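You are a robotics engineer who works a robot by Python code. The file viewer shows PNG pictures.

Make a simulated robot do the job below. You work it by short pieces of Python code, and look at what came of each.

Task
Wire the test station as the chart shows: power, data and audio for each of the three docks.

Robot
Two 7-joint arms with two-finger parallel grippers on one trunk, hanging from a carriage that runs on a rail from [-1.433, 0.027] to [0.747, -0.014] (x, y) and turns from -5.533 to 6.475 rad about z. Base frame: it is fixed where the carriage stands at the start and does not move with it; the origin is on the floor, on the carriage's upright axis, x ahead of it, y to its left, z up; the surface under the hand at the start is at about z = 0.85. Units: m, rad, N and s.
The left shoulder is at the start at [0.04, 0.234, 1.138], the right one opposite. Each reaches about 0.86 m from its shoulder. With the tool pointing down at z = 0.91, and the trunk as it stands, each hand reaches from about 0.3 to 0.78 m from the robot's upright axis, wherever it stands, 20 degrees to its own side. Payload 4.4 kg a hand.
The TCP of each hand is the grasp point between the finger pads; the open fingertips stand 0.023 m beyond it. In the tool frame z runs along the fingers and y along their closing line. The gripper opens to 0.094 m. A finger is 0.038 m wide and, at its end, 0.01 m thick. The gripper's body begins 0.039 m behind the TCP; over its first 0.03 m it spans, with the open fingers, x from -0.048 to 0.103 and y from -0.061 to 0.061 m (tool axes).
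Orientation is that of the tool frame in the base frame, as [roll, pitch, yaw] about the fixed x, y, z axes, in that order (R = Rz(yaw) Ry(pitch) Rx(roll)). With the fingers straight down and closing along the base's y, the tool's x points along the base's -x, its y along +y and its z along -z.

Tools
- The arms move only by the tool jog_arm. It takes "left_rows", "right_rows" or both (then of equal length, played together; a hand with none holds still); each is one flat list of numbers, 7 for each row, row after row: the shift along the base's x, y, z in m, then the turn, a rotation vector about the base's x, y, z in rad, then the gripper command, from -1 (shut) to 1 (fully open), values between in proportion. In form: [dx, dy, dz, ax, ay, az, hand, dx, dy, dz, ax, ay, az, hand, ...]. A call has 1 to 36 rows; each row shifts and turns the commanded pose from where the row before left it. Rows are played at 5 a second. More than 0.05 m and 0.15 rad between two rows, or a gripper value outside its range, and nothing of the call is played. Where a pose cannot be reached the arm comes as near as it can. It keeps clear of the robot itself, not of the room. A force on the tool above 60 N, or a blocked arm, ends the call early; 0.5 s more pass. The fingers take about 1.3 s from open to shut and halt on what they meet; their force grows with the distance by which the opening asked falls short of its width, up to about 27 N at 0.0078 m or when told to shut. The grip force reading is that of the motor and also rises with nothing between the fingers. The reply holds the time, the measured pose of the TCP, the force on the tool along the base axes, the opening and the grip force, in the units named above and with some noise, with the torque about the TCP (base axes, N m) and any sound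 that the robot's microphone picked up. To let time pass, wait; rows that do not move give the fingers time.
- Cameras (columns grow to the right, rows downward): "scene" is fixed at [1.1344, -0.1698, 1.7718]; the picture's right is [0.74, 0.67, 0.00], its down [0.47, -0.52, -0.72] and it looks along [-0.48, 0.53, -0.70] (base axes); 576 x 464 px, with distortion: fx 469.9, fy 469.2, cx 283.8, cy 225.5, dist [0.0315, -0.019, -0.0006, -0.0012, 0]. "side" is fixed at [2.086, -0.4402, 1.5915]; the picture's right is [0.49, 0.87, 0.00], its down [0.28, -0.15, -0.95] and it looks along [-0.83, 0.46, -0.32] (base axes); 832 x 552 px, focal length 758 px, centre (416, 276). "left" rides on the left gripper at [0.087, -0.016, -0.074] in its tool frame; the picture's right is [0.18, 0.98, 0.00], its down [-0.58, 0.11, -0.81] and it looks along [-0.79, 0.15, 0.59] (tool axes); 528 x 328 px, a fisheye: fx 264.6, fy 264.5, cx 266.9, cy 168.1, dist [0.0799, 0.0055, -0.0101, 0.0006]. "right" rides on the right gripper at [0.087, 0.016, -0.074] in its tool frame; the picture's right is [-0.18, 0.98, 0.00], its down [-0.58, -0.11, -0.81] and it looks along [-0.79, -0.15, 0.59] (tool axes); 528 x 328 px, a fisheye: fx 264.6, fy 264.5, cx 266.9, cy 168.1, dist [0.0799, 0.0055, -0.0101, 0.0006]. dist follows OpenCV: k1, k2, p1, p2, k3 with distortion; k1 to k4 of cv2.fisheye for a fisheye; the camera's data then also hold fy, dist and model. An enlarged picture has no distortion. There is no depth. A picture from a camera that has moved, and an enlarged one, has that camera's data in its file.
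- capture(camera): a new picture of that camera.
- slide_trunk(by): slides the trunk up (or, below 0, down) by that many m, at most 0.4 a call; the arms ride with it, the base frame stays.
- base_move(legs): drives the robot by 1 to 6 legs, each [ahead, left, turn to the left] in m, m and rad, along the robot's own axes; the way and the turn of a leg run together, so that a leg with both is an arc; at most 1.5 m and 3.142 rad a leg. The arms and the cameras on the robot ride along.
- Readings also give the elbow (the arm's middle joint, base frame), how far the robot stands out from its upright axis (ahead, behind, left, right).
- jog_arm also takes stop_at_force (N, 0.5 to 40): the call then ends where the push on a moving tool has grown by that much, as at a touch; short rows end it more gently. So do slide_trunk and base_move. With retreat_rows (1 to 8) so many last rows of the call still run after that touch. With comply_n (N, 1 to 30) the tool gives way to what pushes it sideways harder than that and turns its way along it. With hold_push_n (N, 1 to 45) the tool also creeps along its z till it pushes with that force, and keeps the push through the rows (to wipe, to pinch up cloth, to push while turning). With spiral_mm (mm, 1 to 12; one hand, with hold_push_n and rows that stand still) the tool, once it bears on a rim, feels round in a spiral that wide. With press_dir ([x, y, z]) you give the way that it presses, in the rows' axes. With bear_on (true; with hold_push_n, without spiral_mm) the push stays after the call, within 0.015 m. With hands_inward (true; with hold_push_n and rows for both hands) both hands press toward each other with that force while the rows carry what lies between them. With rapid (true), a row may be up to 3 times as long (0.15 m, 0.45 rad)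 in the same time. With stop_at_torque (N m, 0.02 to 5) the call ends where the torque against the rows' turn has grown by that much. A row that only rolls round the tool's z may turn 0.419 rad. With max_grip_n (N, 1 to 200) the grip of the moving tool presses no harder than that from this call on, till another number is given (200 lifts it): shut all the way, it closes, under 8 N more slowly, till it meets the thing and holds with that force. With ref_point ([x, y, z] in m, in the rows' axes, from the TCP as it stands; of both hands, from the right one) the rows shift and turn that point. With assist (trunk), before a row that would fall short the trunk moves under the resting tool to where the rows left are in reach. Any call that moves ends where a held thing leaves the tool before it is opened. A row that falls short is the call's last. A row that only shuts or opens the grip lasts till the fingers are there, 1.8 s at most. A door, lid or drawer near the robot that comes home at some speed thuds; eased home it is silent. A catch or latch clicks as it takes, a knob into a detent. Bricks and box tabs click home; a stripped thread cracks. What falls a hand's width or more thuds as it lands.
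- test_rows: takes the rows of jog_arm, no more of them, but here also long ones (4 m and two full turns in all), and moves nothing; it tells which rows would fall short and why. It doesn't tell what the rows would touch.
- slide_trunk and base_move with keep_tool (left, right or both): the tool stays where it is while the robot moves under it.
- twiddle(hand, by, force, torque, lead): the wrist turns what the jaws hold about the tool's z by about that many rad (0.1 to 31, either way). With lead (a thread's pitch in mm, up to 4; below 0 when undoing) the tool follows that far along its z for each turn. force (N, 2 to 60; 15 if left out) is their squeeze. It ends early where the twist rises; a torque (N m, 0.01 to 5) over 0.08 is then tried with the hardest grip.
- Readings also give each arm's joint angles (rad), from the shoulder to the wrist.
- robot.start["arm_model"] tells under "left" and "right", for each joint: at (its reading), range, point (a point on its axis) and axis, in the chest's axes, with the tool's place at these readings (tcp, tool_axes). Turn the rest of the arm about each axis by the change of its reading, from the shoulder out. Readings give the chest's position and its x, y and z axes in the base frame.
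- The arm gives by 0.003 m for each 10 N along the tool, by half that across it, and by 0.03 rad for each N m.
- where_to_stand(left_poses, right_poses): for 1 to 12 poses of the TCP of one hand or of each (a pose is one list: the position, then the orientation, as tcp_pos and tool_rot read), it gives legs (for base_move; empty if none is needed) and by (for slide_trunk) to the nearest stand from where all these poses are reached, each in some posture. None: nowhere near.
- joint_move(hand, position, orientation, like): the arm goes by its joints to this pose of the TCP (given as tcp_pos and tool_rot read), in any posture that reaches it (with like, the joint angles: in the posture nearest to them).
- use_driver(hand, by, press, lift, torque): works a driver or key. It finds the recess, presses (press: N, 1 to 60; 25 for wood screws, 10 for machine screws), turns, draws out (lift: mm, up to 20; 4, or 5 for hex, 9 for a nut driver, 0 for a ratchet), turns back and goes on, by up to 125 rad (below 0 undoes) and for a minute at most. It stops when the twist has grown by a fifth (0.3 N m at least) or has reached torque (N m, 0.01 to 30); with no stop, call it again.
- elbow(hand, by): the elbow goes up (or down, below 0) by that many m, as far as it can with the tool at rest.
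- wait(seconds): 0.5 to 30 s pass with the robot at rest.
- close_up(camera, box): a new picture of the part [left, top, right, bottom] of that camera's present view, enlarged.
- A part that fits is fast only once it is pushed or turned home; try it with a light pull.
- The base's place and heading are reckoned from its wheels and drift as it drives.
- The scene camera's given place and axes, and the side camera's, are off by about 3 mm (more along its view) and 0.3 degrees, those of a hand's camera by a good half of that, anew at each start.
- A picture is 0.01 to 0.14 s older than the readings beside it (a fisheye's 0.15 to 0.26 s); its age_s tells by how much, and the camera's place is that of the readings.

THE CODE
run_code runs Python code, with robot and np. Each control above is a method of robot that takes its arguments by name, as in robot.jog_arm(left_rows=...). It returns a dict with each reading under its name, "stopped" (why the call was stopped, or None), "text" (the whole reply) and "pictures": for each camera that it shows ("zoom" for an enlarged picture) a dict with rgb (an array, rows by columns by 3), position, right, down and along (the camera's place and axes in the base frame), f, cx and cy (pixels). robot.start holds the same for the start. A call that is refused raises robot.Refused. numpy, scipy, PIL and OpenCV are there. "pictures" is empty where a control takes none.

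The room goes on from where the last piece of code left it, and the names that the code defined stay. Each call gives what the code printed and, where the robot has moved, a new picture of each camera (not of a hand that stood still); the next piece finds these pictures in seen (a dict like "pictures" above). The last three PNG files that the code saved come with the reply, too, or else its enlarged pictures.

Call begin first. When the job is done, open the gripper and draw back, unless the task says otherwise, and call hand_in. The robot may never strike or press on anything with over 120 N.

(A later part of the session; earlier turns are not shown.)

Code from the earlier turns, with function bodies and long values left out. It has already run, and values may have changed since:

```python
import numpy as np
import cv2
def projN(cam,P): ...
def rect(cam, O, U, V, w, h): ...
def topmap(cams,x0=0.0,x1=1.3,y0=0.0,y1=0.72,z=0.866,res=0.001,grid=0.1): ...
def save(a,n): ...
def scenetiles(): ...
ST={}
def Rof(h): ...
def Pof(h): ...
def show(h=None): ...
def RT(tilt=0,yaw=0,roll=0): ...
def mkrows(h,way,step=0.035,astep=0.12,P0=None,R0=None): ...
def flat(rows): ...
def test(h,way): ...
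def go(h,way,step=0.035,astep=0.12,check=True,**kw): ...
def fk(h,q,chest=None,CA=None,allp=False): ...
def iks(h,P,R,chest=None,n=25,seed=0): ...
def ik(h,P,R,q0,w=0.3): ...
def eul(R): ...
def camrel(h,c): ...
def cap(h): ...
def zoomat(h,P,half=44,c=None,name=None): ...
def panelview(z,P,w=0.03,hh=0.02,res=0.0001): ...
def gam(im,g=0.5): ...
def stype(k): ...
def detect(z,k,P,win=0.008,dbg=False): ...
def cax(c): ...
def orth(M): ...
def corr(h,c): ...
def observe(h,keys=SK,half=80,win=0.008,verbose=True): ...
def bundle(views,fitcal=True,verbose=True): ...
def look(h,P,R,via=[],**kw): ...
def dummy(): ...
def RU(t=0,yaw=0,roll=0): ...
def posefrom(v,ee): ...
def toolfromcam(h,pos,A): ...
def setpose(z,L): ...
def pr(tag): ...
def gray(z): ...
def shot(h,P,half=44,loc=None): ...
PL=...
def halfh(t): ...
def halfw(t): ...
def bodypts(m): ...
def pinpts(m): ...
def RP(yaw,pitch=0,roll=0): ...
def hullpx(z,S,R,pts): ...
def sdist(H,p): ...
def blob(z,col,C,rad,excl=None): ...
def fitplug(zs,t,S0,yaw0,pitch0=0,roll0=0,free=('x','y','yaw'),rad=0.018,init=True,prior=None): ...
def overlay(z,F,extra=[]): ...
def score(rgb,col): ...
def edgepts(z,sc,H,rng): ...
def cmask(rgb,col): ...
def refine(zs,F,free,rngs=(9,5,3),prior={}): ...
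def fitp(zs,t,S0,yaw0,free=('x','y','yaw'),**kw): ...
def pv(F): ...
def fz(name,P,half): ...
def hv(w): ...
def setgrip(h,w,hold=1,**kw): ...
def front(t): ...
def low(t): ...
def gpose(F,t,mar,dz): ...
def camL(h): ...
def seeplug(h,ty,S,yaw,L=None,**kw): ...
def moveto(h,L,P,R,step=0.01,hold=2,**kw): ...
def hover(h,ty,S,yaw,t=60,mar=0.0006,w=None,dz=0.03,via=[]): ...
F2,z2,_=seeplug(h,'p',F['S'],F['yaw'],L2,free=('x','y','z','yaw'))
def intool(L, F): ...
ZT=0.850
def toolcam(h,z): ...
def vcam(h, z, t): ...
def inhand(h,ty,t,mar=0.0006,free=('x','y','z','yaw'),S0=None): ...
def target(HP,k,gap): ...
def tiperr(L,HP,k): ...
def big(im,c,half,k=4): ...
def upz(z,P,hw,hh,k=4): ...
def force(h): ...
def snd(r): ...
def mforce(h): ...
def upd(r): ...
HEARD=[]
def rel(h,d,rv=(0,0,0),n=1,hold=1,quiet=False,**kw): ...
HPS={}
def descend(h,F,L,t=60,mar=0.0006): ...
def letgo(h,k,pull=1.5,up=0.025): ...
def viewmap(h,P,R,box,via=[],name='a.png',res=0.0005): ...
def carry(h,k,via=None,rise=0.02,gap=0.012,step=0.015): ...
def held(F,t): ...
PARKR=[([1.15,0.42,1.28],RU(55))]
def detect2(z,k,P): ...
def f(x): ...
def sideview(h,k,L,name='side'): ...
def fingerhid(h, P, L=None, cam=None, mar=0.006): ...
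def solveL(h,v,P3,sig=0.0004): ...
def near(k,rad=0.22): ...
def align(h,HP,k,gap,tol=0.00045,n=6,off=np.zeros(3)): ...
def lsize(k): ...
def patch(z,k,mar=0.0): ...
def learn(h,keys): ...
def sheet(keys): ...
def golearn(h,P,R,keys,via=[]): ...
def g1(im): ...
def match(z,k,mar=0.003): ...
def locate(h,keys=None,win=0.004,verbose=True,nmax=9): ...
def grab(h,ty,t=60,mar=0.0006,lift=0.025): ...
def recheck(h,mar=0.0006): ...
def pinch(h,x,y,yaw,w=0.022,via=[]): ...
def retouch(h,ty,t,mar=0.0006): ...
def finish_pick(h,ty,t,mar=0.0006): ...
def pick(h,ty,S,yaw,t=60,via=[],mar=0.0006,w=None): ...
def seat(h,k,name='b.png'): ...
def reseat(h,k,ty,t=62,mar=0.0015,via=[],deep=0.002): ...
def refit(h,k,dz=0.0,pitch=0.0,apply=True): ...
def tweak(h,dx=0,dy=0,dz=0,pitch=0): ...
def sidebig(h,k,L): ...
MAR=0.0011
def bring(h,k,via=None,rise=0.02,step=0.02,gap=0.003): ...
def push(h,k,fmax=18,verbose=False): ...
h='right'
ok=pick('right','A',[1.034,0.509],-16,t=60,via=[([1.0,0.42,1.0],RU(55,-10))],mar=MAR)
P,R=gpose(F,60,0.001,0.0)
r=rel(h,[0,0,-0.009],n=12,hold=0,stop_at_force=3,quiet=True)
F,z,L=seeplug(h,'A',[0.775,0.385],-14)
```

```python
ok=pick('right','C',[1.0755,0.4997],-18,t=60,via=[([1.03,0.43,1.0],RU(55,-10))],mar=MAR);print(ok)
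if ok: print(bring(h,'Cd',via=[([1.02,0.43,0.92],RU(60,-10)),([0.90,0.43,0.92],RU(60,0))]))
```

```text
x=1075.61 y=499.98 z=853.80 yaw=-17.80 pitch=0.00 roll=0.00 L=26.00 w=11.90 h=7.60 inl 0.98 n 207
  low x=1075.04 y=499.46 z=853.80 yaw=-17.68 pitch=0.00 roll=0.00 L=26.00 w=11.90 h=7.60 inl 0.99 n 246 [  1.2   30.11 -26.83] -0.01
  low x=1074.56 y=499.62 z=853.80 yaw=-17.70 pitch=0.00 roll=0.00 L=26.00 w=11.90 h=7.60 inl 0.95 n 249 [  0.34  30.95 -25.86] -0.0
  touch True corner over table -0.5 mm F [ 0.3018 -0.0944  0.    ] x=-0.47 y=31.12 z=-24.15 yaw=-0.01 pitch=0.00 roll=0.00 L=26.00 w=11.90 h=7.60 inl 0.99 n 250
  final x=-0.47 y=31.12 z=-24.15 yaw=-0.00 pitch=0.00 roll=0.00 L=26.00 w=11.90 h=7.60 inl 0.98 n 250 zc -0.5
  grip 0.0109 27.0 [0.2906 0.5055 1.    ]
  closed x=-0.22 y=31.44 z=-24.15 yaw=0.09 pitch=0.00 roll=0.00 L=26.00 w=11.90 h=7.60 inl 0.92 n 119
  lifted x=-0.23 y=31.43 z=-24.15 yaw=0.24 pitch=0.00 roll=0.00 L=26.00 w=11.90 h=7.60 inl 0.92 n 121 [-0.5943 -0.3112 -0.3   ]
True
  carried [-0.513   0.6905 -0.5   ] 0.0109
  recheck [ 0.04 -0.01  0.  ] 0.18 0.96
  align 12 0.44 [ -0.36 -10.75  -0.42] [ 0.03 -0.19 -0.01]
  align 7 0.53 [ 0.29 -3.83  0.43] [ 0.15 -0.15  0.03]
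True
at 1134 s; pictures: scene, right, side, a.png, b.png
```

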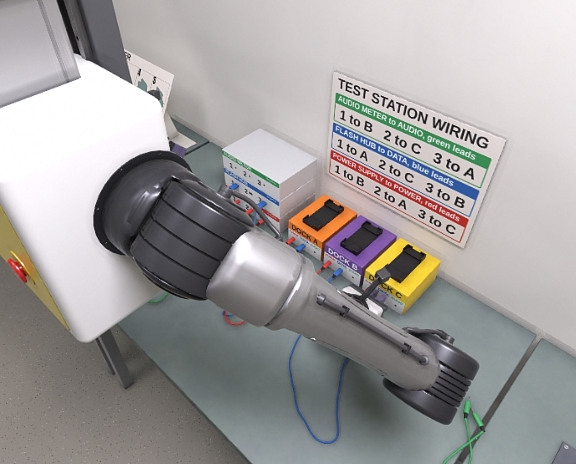

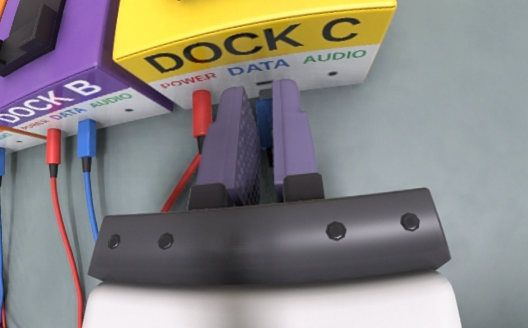

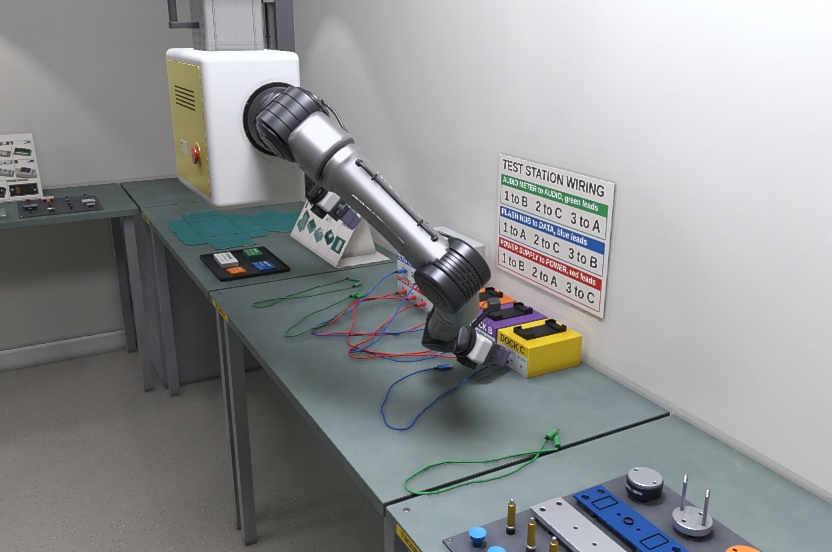

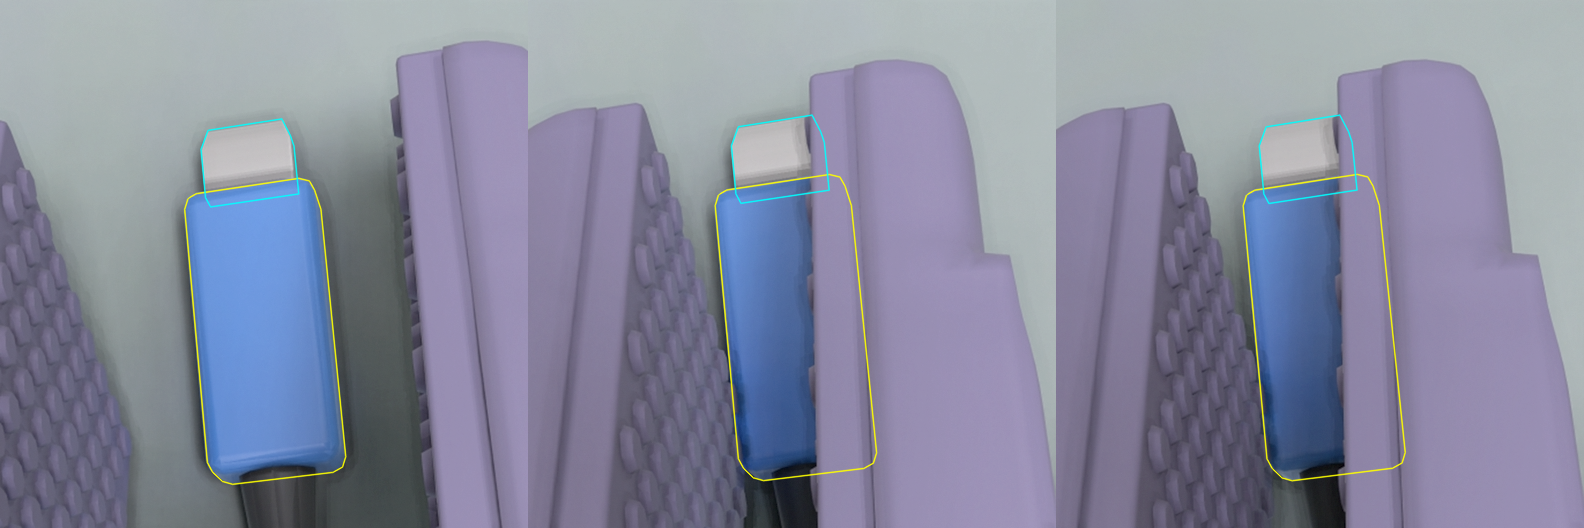

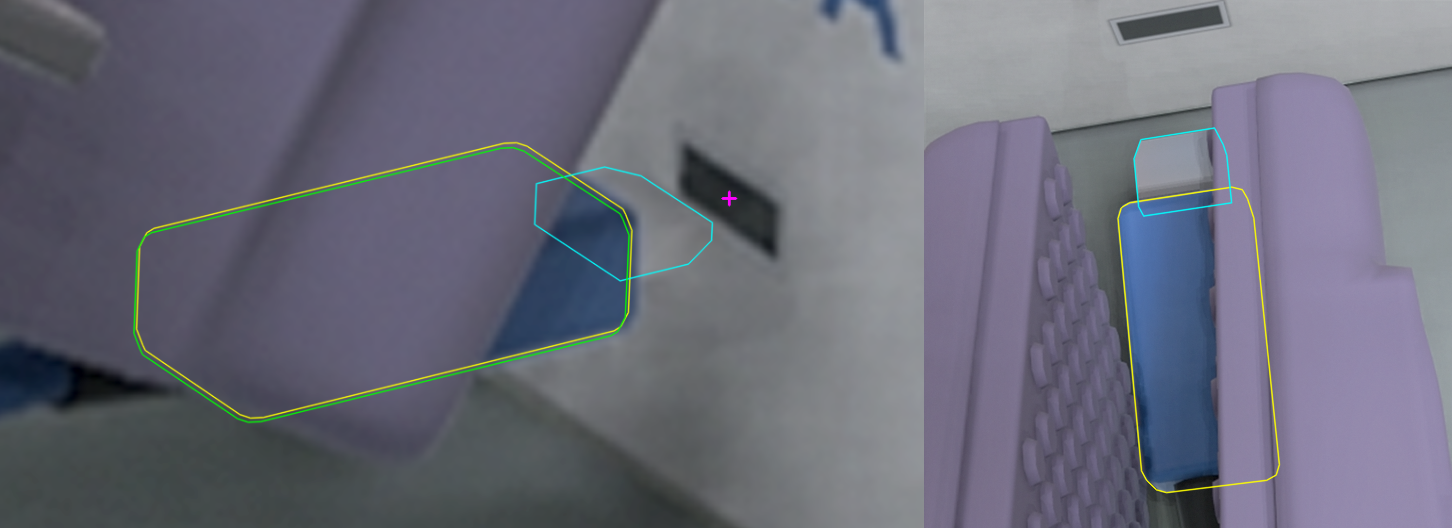

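```python
print(seat(h,'Cd'));print(HEARD[-2:])
```

```text
push 3 [-0.1 -2.5  0.1] [ 0.05  0.82 -0.13] 9
  push 4 [ 0.6 -4.5  1.2] [ 0.09  1.58 -0.14] 9
  push 5 [ 1.2 -5.7  1.7] [ 0.03  1.85 -0.15] 9
  push 6 [ 1.5 -7.1  2.8] [-0.13  2.61 -0.09] 9
  push 7 [ 1.1 -9.   3. ] [-0.22  3.24 -0.24] 9
  push 8 [ 0.8 -9.8  3.4] [-0.25  3.27 -0.35] 9
  push 9 [  0.7 -10.6   2.2] [-0.27  3.63 -0.33] 9
   >> ['heard: snap'] t 1149.7
  push 10 [ 0.6 -9.2  1.3] [-0.37  6.38 -0.34] 9
  push 11 [  1.1 -10.4   0.5] [-0.36  7.18 -0.38] 9
  push 12 [  0.2 -11.5   0.4] [-0.36  7.19 -0.39] 9
  push 13 [  1.  -15.2   2.6] [-0.37  7.2  -0.42] 9
  pull [-0.6457  2.4283 -0.75  ]
  seated Cd 11 x=845.51 y=503.44 z=872.64 yaw=-1.08 pitch=0.00 roll=0.00 L=26.00 w=11.90 h=7.60 inl 0.97 n 209 [-0.16  0.37  0.  ]
True
['heard: snap', 'heard: snap']
at 1166 s; pictures: scene, right, side, b.png
```

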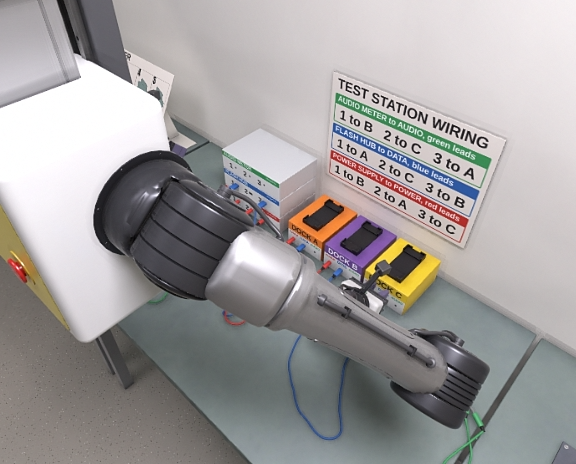

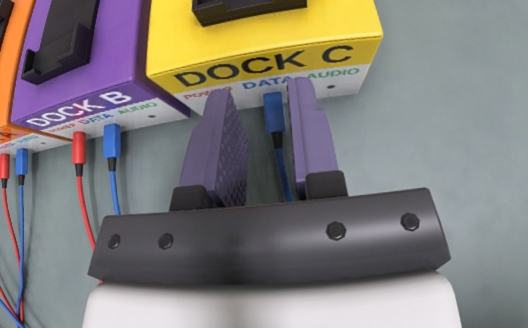

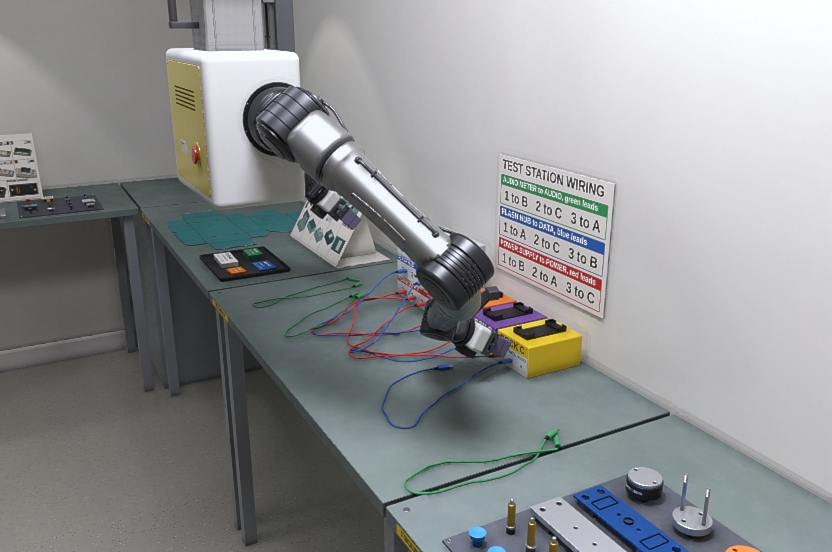

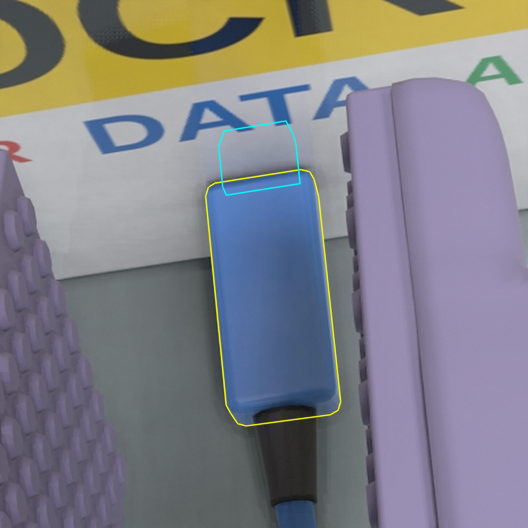

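```python
go('right',[(Pof('right')+[0,-0.03,0.05],None),([1.05,0.42,1.1],RU(55)),(PARKR if np.ndim(PARKR)==1 else PARKR[0],RU(55))])
h='left'
ok=pick(h,'A',[0.775,0.3846],-15,t=60,via=[([0.4,0.42,1.04],RU(55)),([0.62,0.40,0.96],RU(60,-15))],mar=MAR);print(ok)
if ok: print(bring(h,'d2',via=[([0.74,0.39,0.94],RU(60,-10)),([0.60,0.42,0.99],RU(60,0)),([0.45,0.42,1.02],RU(60,0))],rise=0.035))
```

```text
Traceback (most recent call last):
  File "code113", line 1, in <module>
    go('right',[(Pof('right')+[0,-0.03,0.05],None),([1.05,0.42,1.1],RU(55)),(PARKR if np.ndim(PARKR)==1 else PARKR[0],RU(55))])
                                                                                      ~~~~~~~^^^^^^^
ValueError: setting an array element with a sequence. The requested array has an inhomogeneous shape after 3 dimensions. The detected shape was (1, 2, 3) + inhomogeneous part.
at 1166 s; pictures: none, as the robot has not moved
```

```python
def parkR(): go('right',[(Pof('right')+[0,-0.03,0.05],None),([1.05,0.42,1.1],RU(55)),([1.15,0.42,1.28],RU(55))])
parkR()
h='left'
ok=pick(h,'A',[0.775,0.3846],-15,t=60,via=[([0.4,0.42,1.04],RU(55)),([0.62,0.40,0.96],RU(60,-15))],mar=MAR);print(ok)
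if ok: print(bring(h,'d2',via=[([0.74,0.39,0.94],RU(60,-10)),([0.60,0.42,0.99],RU(60,0)),([0.45,0.42,1.02],RU(60,0))],rise=0.035))
```

```text
x=776.35 y=384.35 z=853.80 yaw=-13.25 pitch=0.00 roll=0.00 L=26.00 w=15.80 h=7.60 inl 0.75 n 230
  low x=776.90 y=384.70 z=853.80 yaw=-13.52 pitch=0.00 roll=0.00 L=26.00 w=15.80 h=7.60 inl 0.68 n 219 [ -1.09  31.09 -28.8 ] 0.16
  low x=777.12 y=384.59 z=853.80 yaw=-13.76 pitch=0.00 roll=0.00 L=26.00 w=15.80 h=7.60 inl 0.74 n 267 [ -0.49  30.12 -27.8 ] -0.37
  touch True corner over table 0.4 mm F [-0.8055  0.2849  0.8   ] x=-0.47 y=30.35 z=-24.15 yaw=-0.05 pitch=0.00 roll=0.00 L=26.00 w=15.80 h=7.60 inl 0.69 n 258
  final x=-0.47 y=30.35 z=-24.15 yaw=-0.06 pitch=0.00 roll=0.00 L=26.00 w=15.80 h=7.60 inl 0.69 n 260 zc 0.4
  grip 0.0149 26.8 [-0.4924 -0.4093  1.7   ]
  closed x=0.23 y=30.63 z=-24.15 yaw=0.29 pitch=0.00 roll=0.00 L=26.00 w=15.80 h=7.60 inl 0.97 n 156
  lifted x=0.21 y=30.63 z=-24.15 yaw=0.32 pitch=0.00 roll=0.00 L=26.00 w=15.80 h=7.60 inl 0.98 n 156 [ 0.1962  0.2037 -0.7   ]
True
  carried [-0.1962 -0.2037  0.5   ] 0.0149
  recheck [0.   0.02 0.  ] -0.08 0.9
  align 9 0.90 [  1.9  -12.98   1.17] [-0.06  0.07 -0.23]
  align 9 1.01 [-0.17 -3.61  1.01] [-0.13  0.07 -0.25]
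  align 9 1.06 [ 0.69 -2.84  1.02] [-0.1   0.06 -0.25]
  align 9 0.98 [ 0.57 -3.97 -0.17] [-0.13  0.07 -0.25]
  align 9 0.99 [-0.22 -3.19 -0.18] [-0.07  0.05 -0.26]
True
at 1207 s; pictures: scene, right, left, side, a.png, b.png
```

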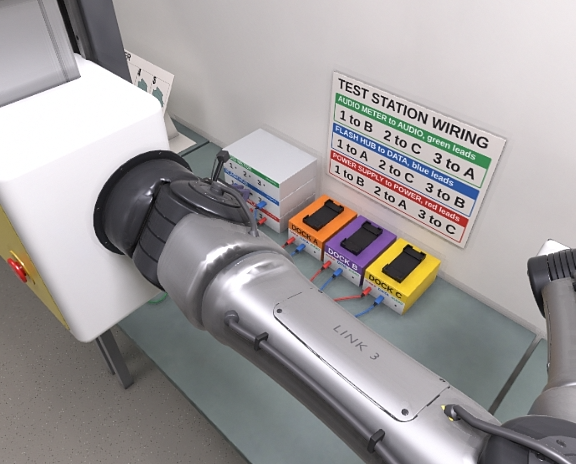

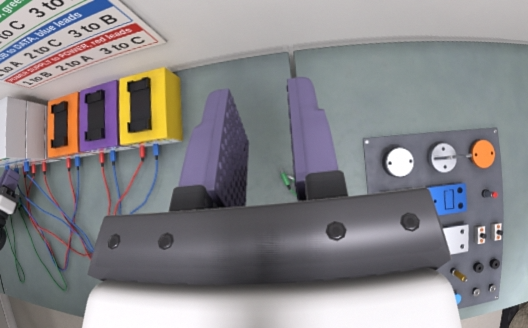

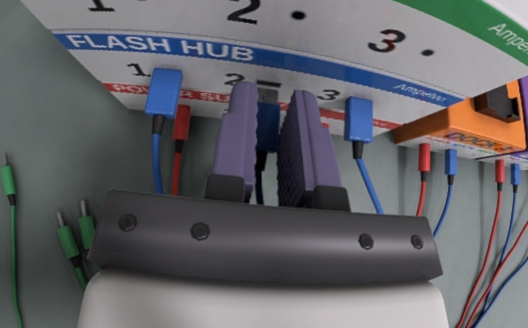

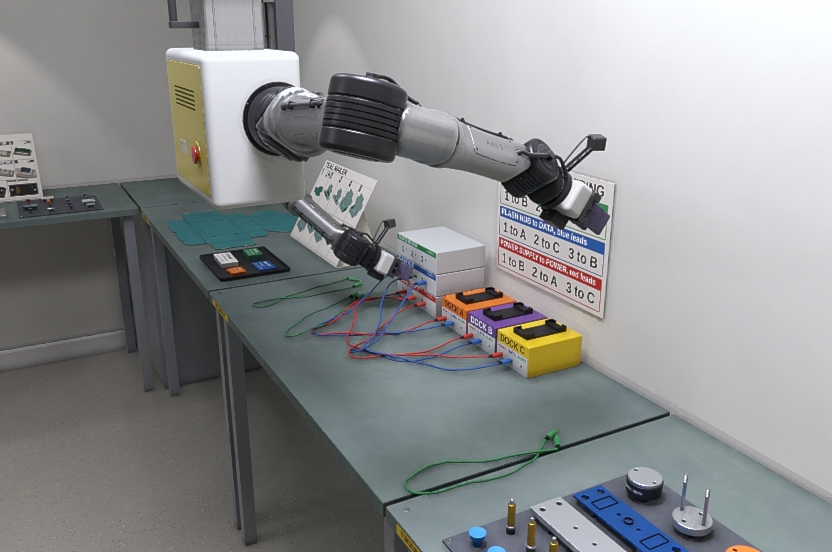

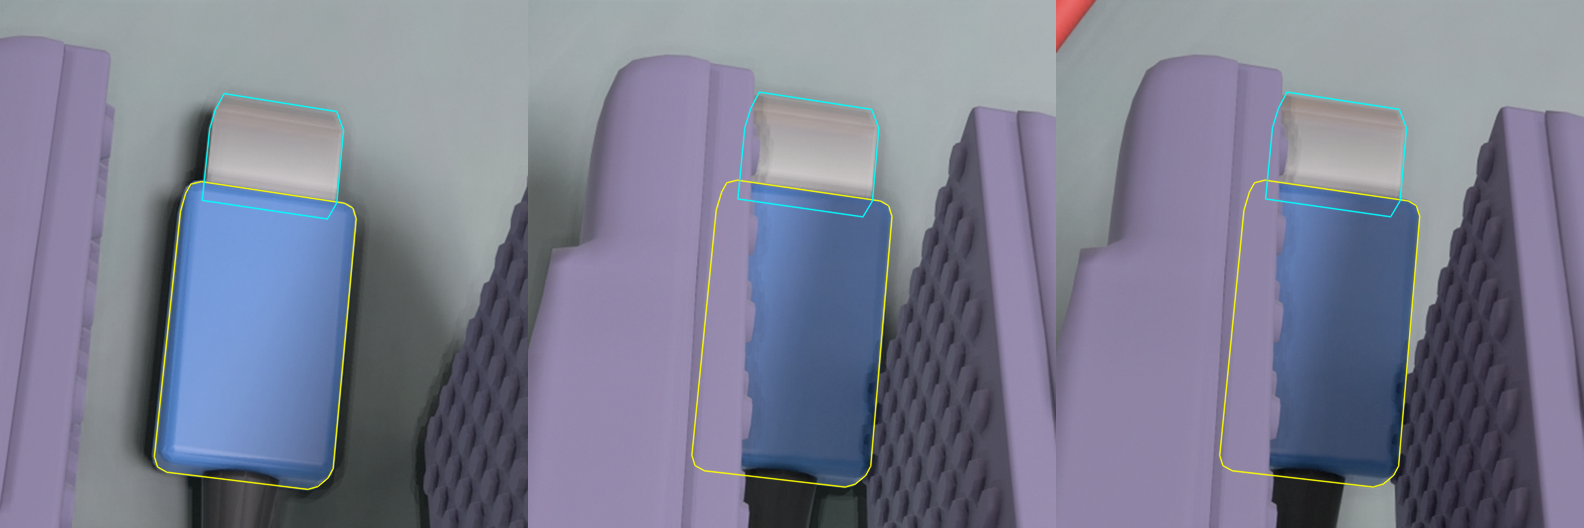

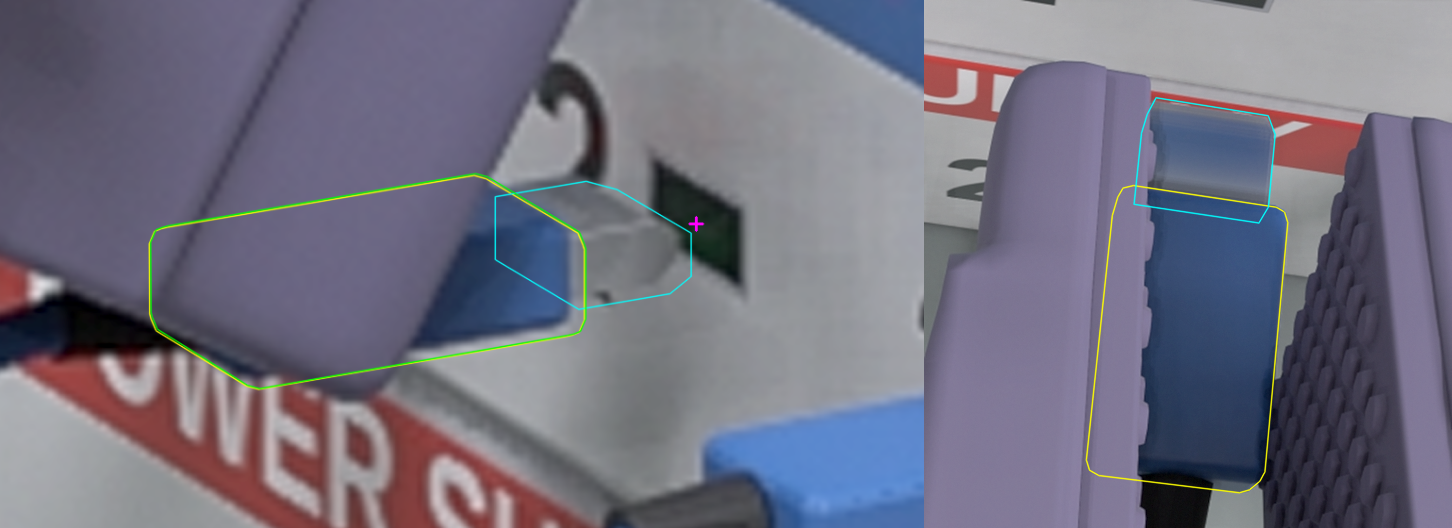

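```python
tweak(h,0,-0.0005,0.0008)
L,d=align(h,HPS[h],'d2',0.003);save(sidebig(h,'d2',L),'b.png')
```

```text
align 9 0.99 [-0.23 -3.69  0.62] [-0.07  0.05 -0.26]
  align 9 0.97 [-0.95 -4.38  0.54] [-0.08  0.05 -0.26]
  align 9 1.17 [ 0.04 -1.94 -0.72] [-0.11  0.07 -0.26]
  align 9 1.02 [-0.54 -2.71 -0.49] [-0.1   0.07 -0.24]
  align 9 1.13 [ 0.12 -2.15  0.35] [-0.13  0.07 -0.25]
at 1211 s; pictures: scene, side, b.png
```

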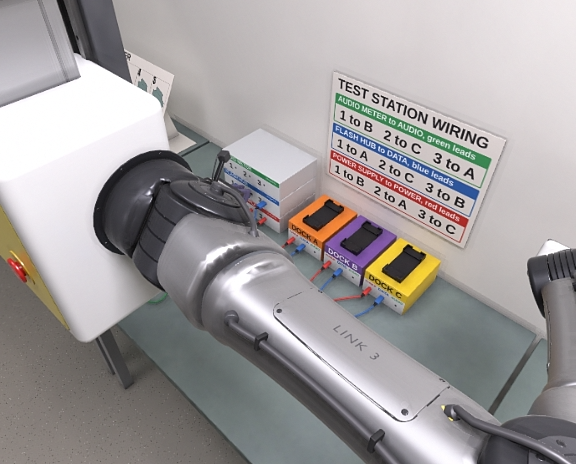

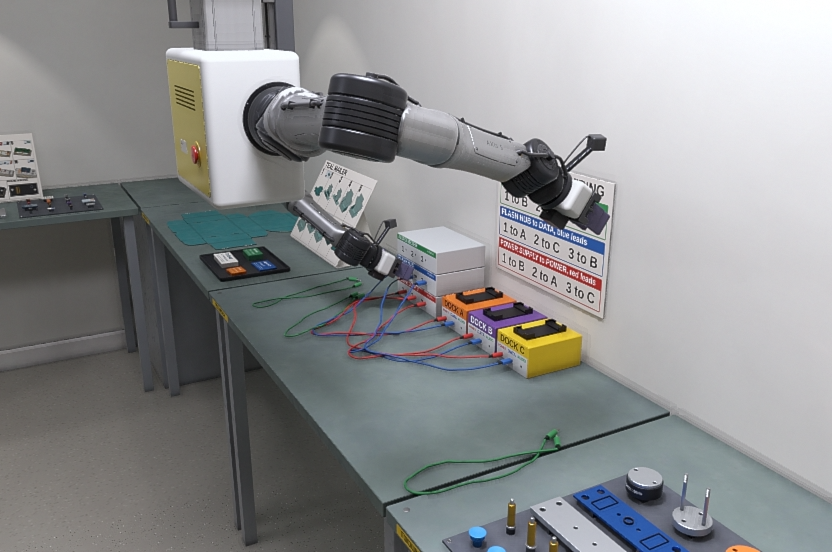

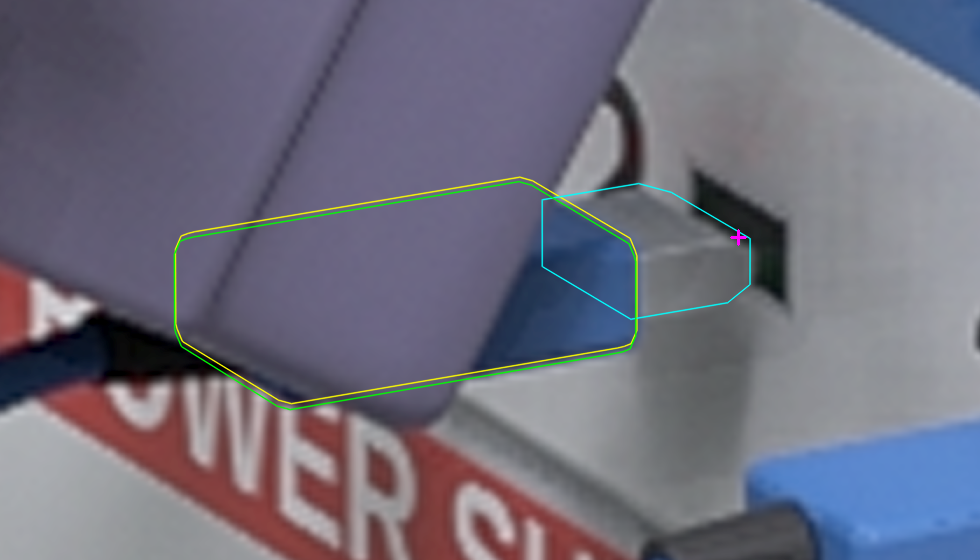

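```python
print(seat(h,'d2'))
```

```text
push 2 [ 0.1 -2.2  0.8] [0.97 0.95 0.33] 7
  push 3 [ 0.  -3.1  1.2] [0.71 1.57 0.29] 7
  push 4 [ 0.5 -3.8  1. ] [0.55 2.06 0.3 ] 7
  push 5 [-0.4 -6.2  4.1] [0.23 3.26 0.21] 7
  push 6 [-0.2 -7.8  2.9] [0.2  3.9  0.18] 6
  push 7 [ 0.3 -8.2  0.8] [0.21 3.86 0.2 ] 7
  push 8 [  0.4 -10.9   3.4] [0.19 4.81 0.12] 8
  push 9 [ 0.2 -9.1  1.3] [0.2  7.1  0.14] 8
   >> ['heard: snap'] t 1225.9
  push 10 [ 0.1 -9.1  0.9] [0.16 7.99 0.1 ] 8
  push 11 [ -0.3 -10.4   1.8] [0.15 9.13 0.11] 8
  push 12 [  0.  -13.    2.9] [0.17 9.11 0.06] 7
  push 13 [ -0.1 -15.4   4.2] [ 0.16  9.19 -0.  ] 8
  pull [ 1.3763  1.8061 -4.    ]
  seated d2 10 x=397.63 y=511.77 z=935.74 yaw=-1.14 pitch=0.00 roll=0.00 L=26.00 w=15.80 h=7.60 inl 0.94 n 228 [0.07 0.35 0.  ]
True
at 1239 s; pictures: scene, left, side, b.png
```

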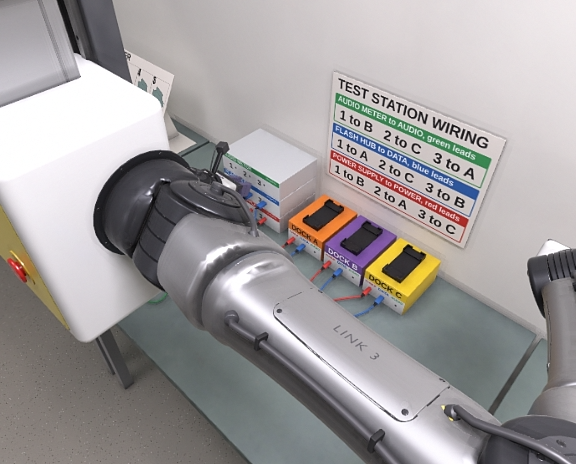

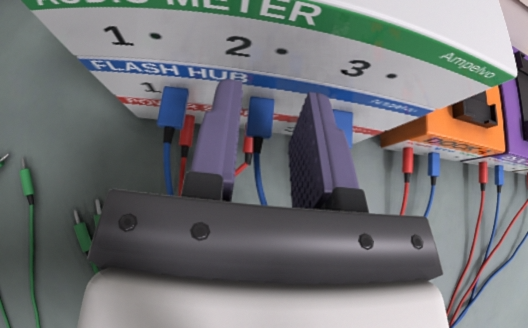

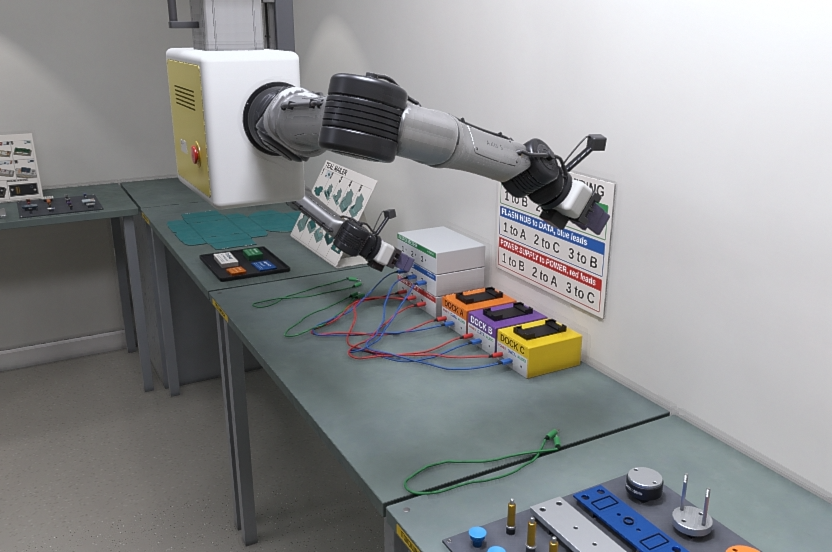

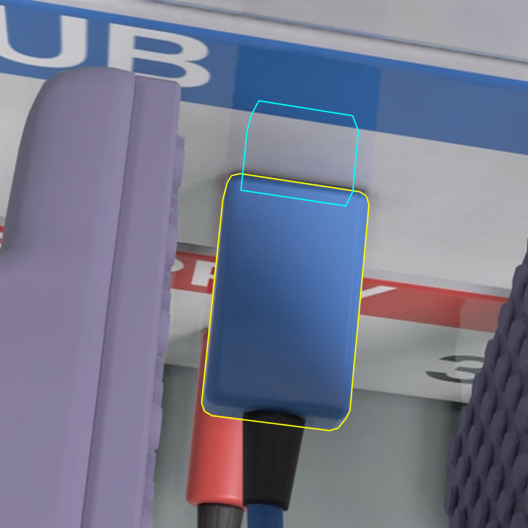

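```python
im=viewmap('left',np.array([0.39,0.29,0.98]),RU(10),(0.25,0.55,0.08,0.34),via=[(Pof('left')+[0,-0.04,0.05],None)],res=0.0003)
save(fz('side',np.array([0.42,0.22,0.86]),40)['rgb'],'b.png')
```

```text
at 1242 s; pictures: scene, left, side, a.png, b.png
```

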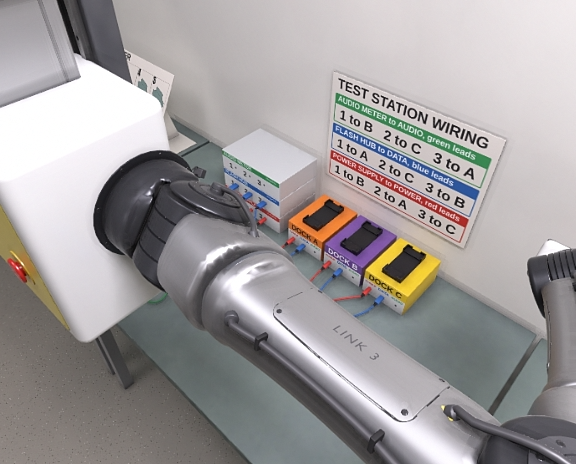

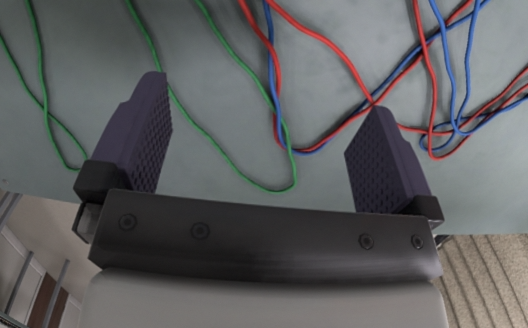

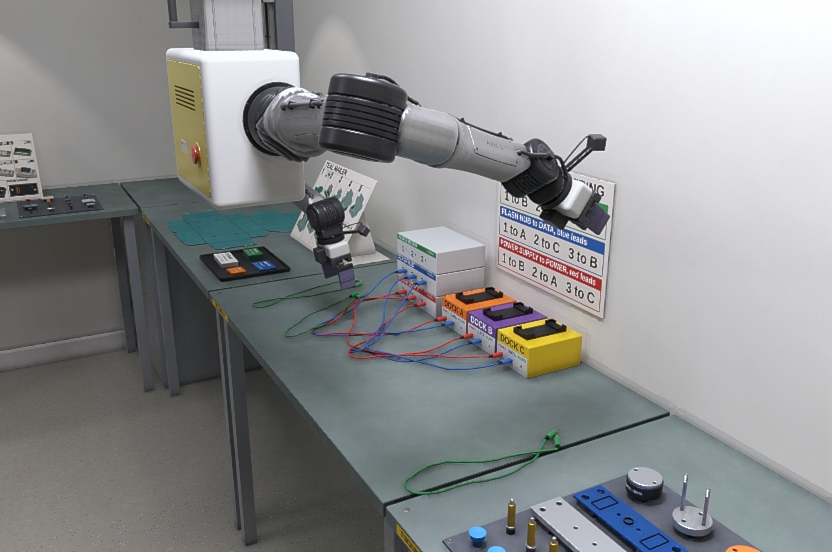

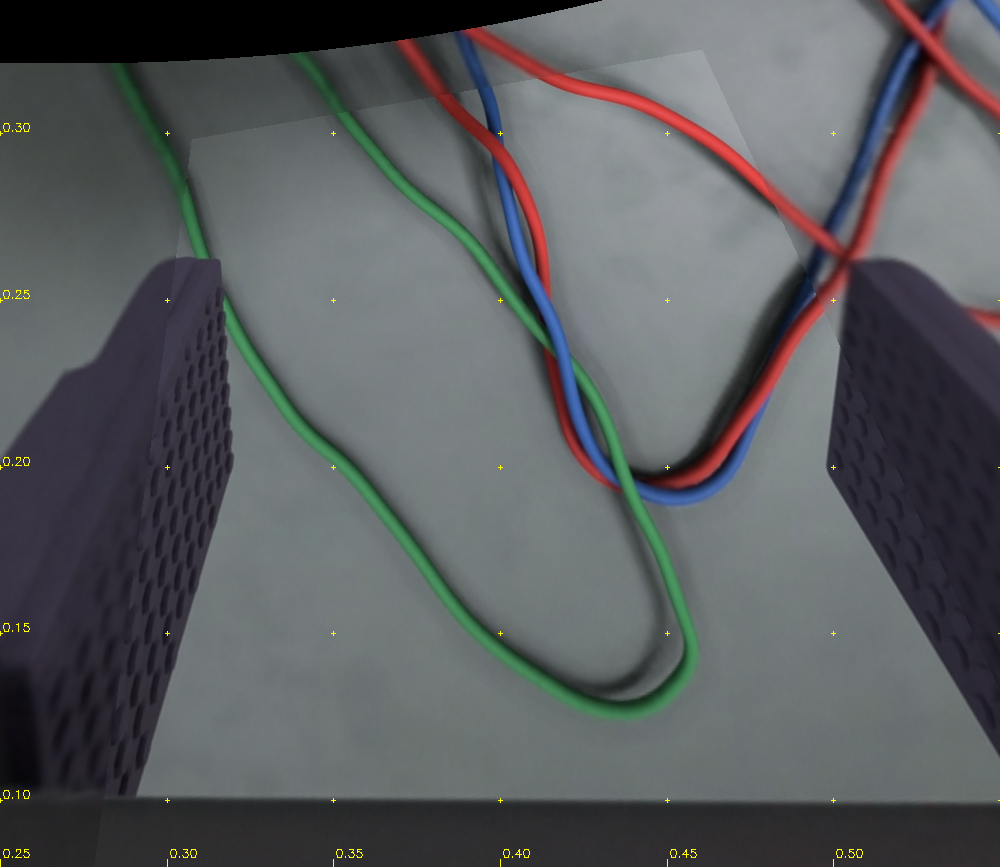

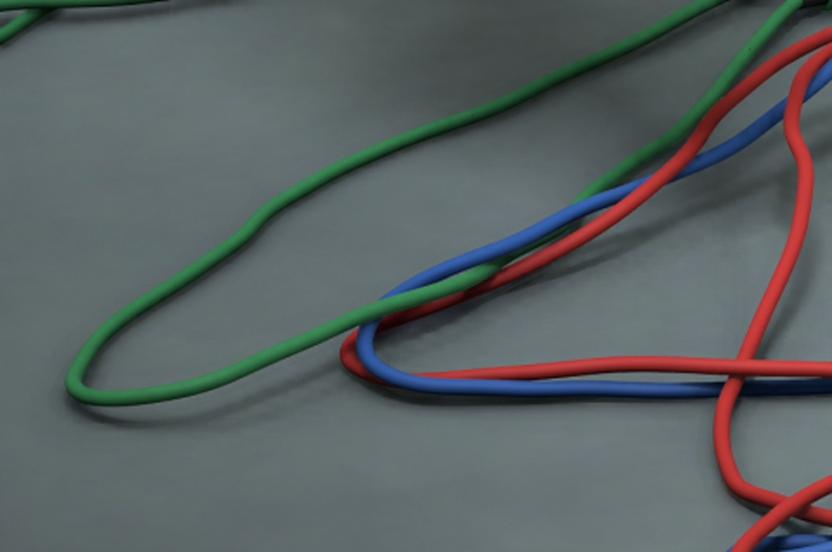

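```python
print(PL['a'],PL['p'])
F,z,L=hover(h,'a',[0.2655,0.419],14,t=60,mar=MAR,w=0.018,via=[([0.28,0.36,1.0],RU(50,10))])
z2=shot(h,[0.257,0.405,0.856],60,L)
F2=fitp([z2],'a',np.array([0.243,0.408,ZT+halfh('a')]),26);print(pv(F2))
save(np.hstack([overlay(z,F),cv2.resize(overlay(z2,F2),(528,528))]),'a.png')
print(RP(F['yaw']).T@(F2['S']-F['S'])*1000)
```

```text
{'col': 'g', 'r': 0.00545, 'L': 0.026, 'pin': 0.014, 'pr': 0.00175} {'col': 'r', 'r': 0.0055, 'L': 0.026, 'pin': 0.0093, 'pr': 0.00275}
x=264.79 y=419.46 z=855.45 yaw=15.94 pitch=0.00 roll=0.00 r=5.45 L=26.00 inl 0.97 n 102
Traceback (most recent call last):
  File "code118", line 4, in <module>
    F2=fitp([z2],'a',np.array([0.243,0.408,ZT+halfh('a')]),26);print(pv(F2))
  File "code29", line 40, in fitp
    def fitp(zs,t,S0,yaw0,free=('x','y','yaw'),**kw): return refine(zs,fitplug(zs,t,S0,yaw0,**kw),free)
                                                                       ~~~~~~~^^^^^^^^^^^^^^^^^^^
  File "code28", line 51, in fitplug
    if b is None: raise RuntimeError('no blob')
                  ^^^^^^^^^^^^^^^^^^^^^^^^^^^^^
RuntimeError: no blob
at 1245 s; pictures: scene, left, side, 2820_zoom.png, 2822_zoom.png
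```

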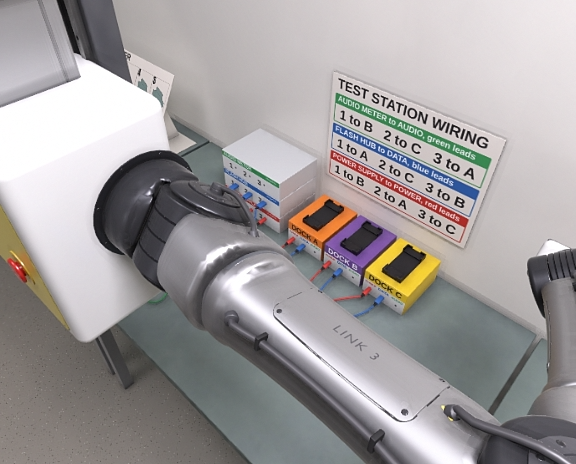

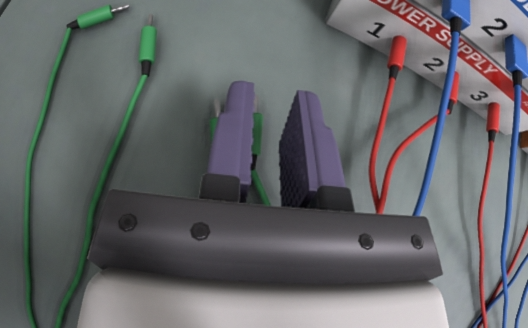

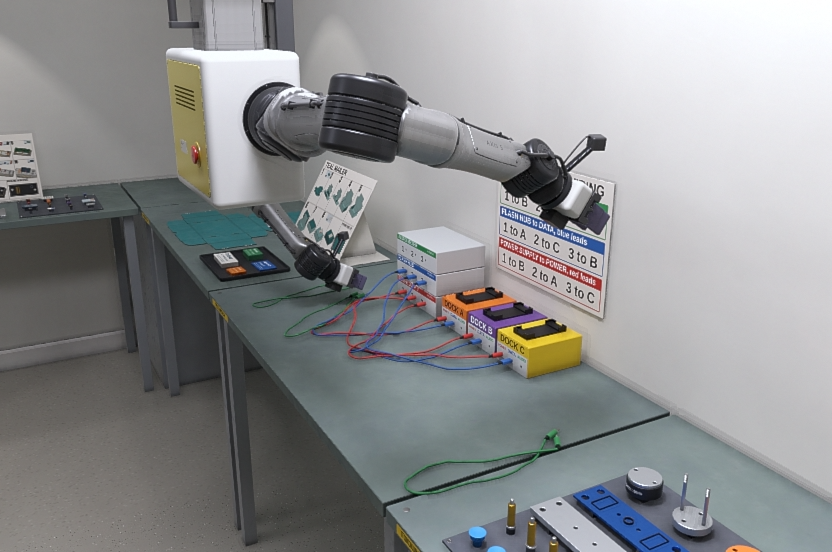

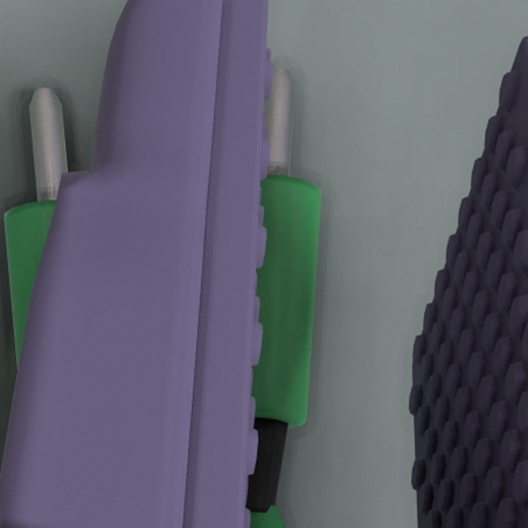

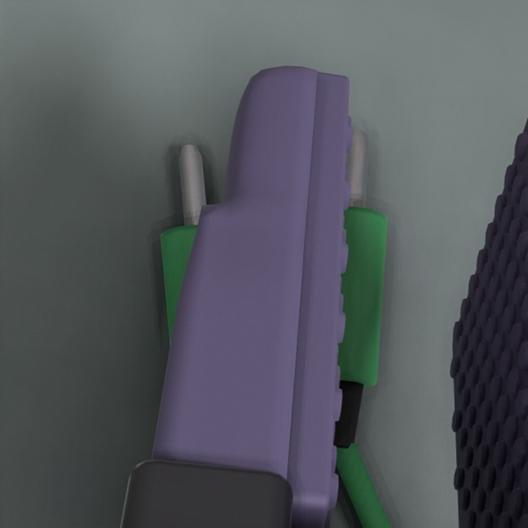

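```python
setgrip(h,0.04,hold=1);upd(robot.wait(seconds=0.5))
F,z,L=seeplug(h,'a',F['S'],F['yaw']);print(pv(F))
Ry=RP(F['yaw']);P,R=gpose(F,60,MAR,0.013);P=P+Ry@np.array([0.0143,0.004,0])
for i in range(2):
    moveto(h,camL(h),P,R,step=0.004,stop_at_force=3);upd(robot.wait(seconds=0.5))
F,z,L=seeplug(h,'a',F['S'],F['yaw']);print(pv(F),intool(L,F));save(overlay(z,F),'a.png')
r=rel(h,[0,0,-0.0115],n=16,hold=1,stop_at_force=2.5);print(Pof(h)[2]-low(60)-ZT,force(h))
save(shot(h,F['S']-[0,0.01,0],70,camL(h))['rgb'],'b.png')
```

```text
x=266.04 y=420.61 z=855.45 yaw=16.04 pitch=0.00 roll=0.00 r=5.45 L=26.00 inl 0.98 n 203
x=265.66 y=419.29 z=855.45 yaw=16.05 pitch=0.00 roll=0.00 r=5.45 L=26.00 inl 0.92 n 134 (array([-0.0154,  0.0279, -0.035 ]), np.float64(-0.16124620230406705))
STOP stopped in row 9 (left hand): the force on the tool changed by as much as was asked; the c
0.007245517328095641 [-0.0962 -0.2018  1.3   ]
at 1252 s; pictures: scene, left, side, a.png, b.png
```

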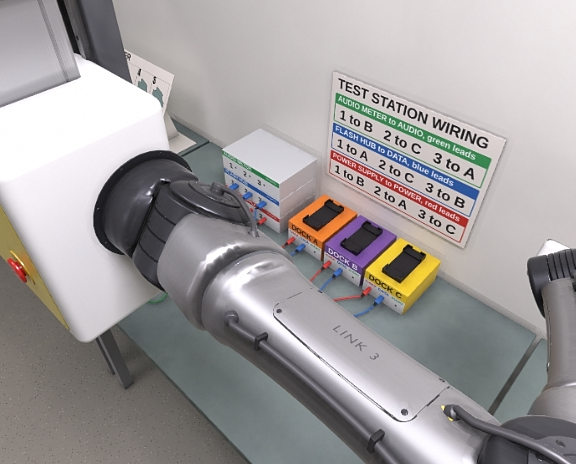

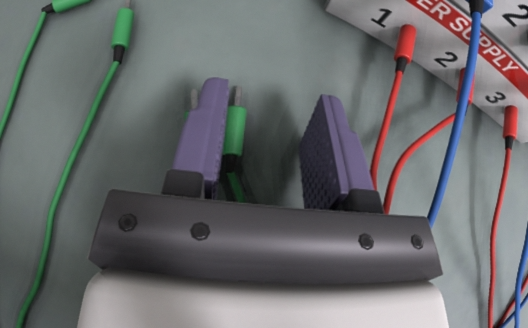

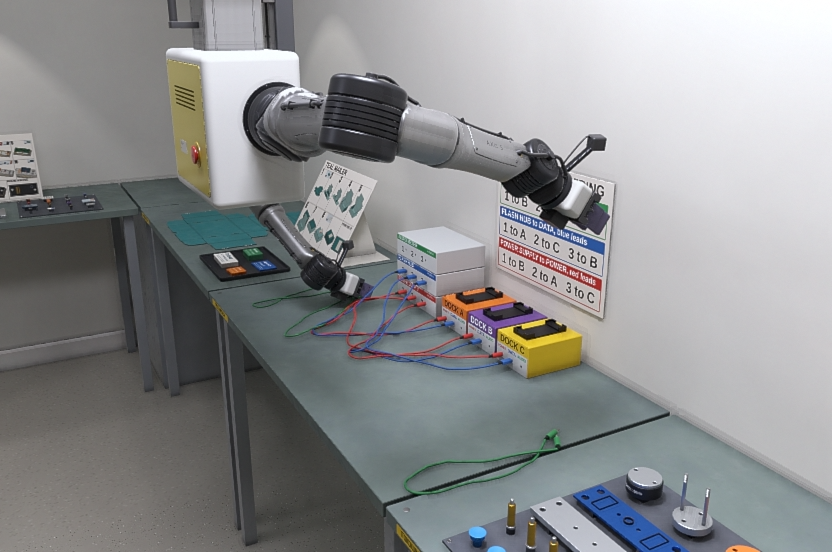

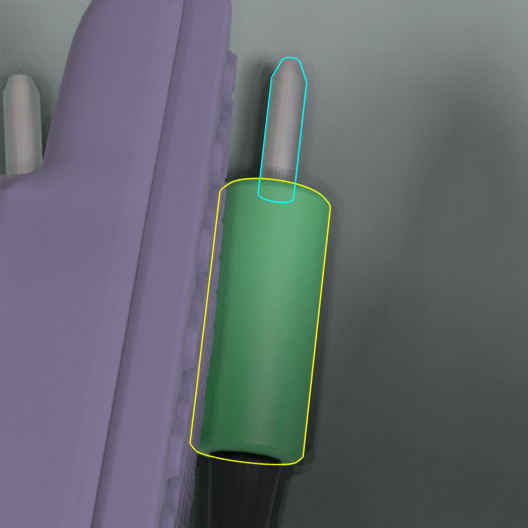

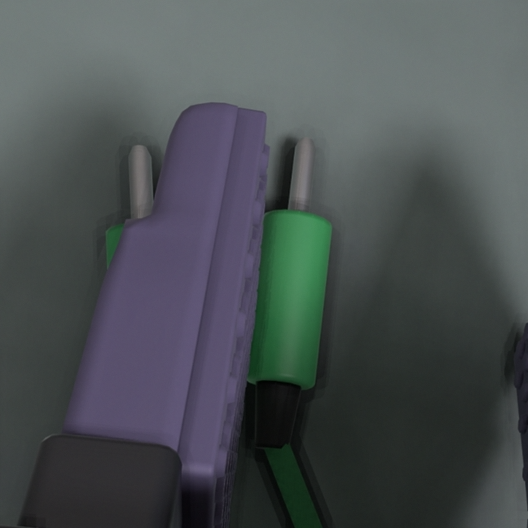

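```python
rel(h,Ry@np.array([-0.005,0,0.0005]),n=5,hold=1,stop_at_force=3)
rel(h,[0,0,-0.004],n=8,hold=1,stop_at_force=2);print(Pof(h)[2]-low(60)-ZT)
rel(h,Ry@np.array([-0.013,0,0]),n=8,hold=1,stop_at_force=3)
rel(h,Ry@np.array([0.003,0,0.0]),n=2,hold=1)
rel(h,[0,0,0.04],n=4,hold=1)
im=viewmap('left',np.array([0.25,0.39,0.98]),RU(40),(0.10,0.40,0.28,0.50),res=0.0003)
```

```text
STOP stopped in row 6 (left hand): the force on the tool changed by as much as was asked; the c
STOP stopped in row 3 (left hand): the force on the tool changed by as much as was asked; the c
0.009145517328095654
STOP stopped in row 3 (left hand): the force on the tool changed by as much as was asked; the c
at 1261 s; pictures: scene, left, side, a.png
```

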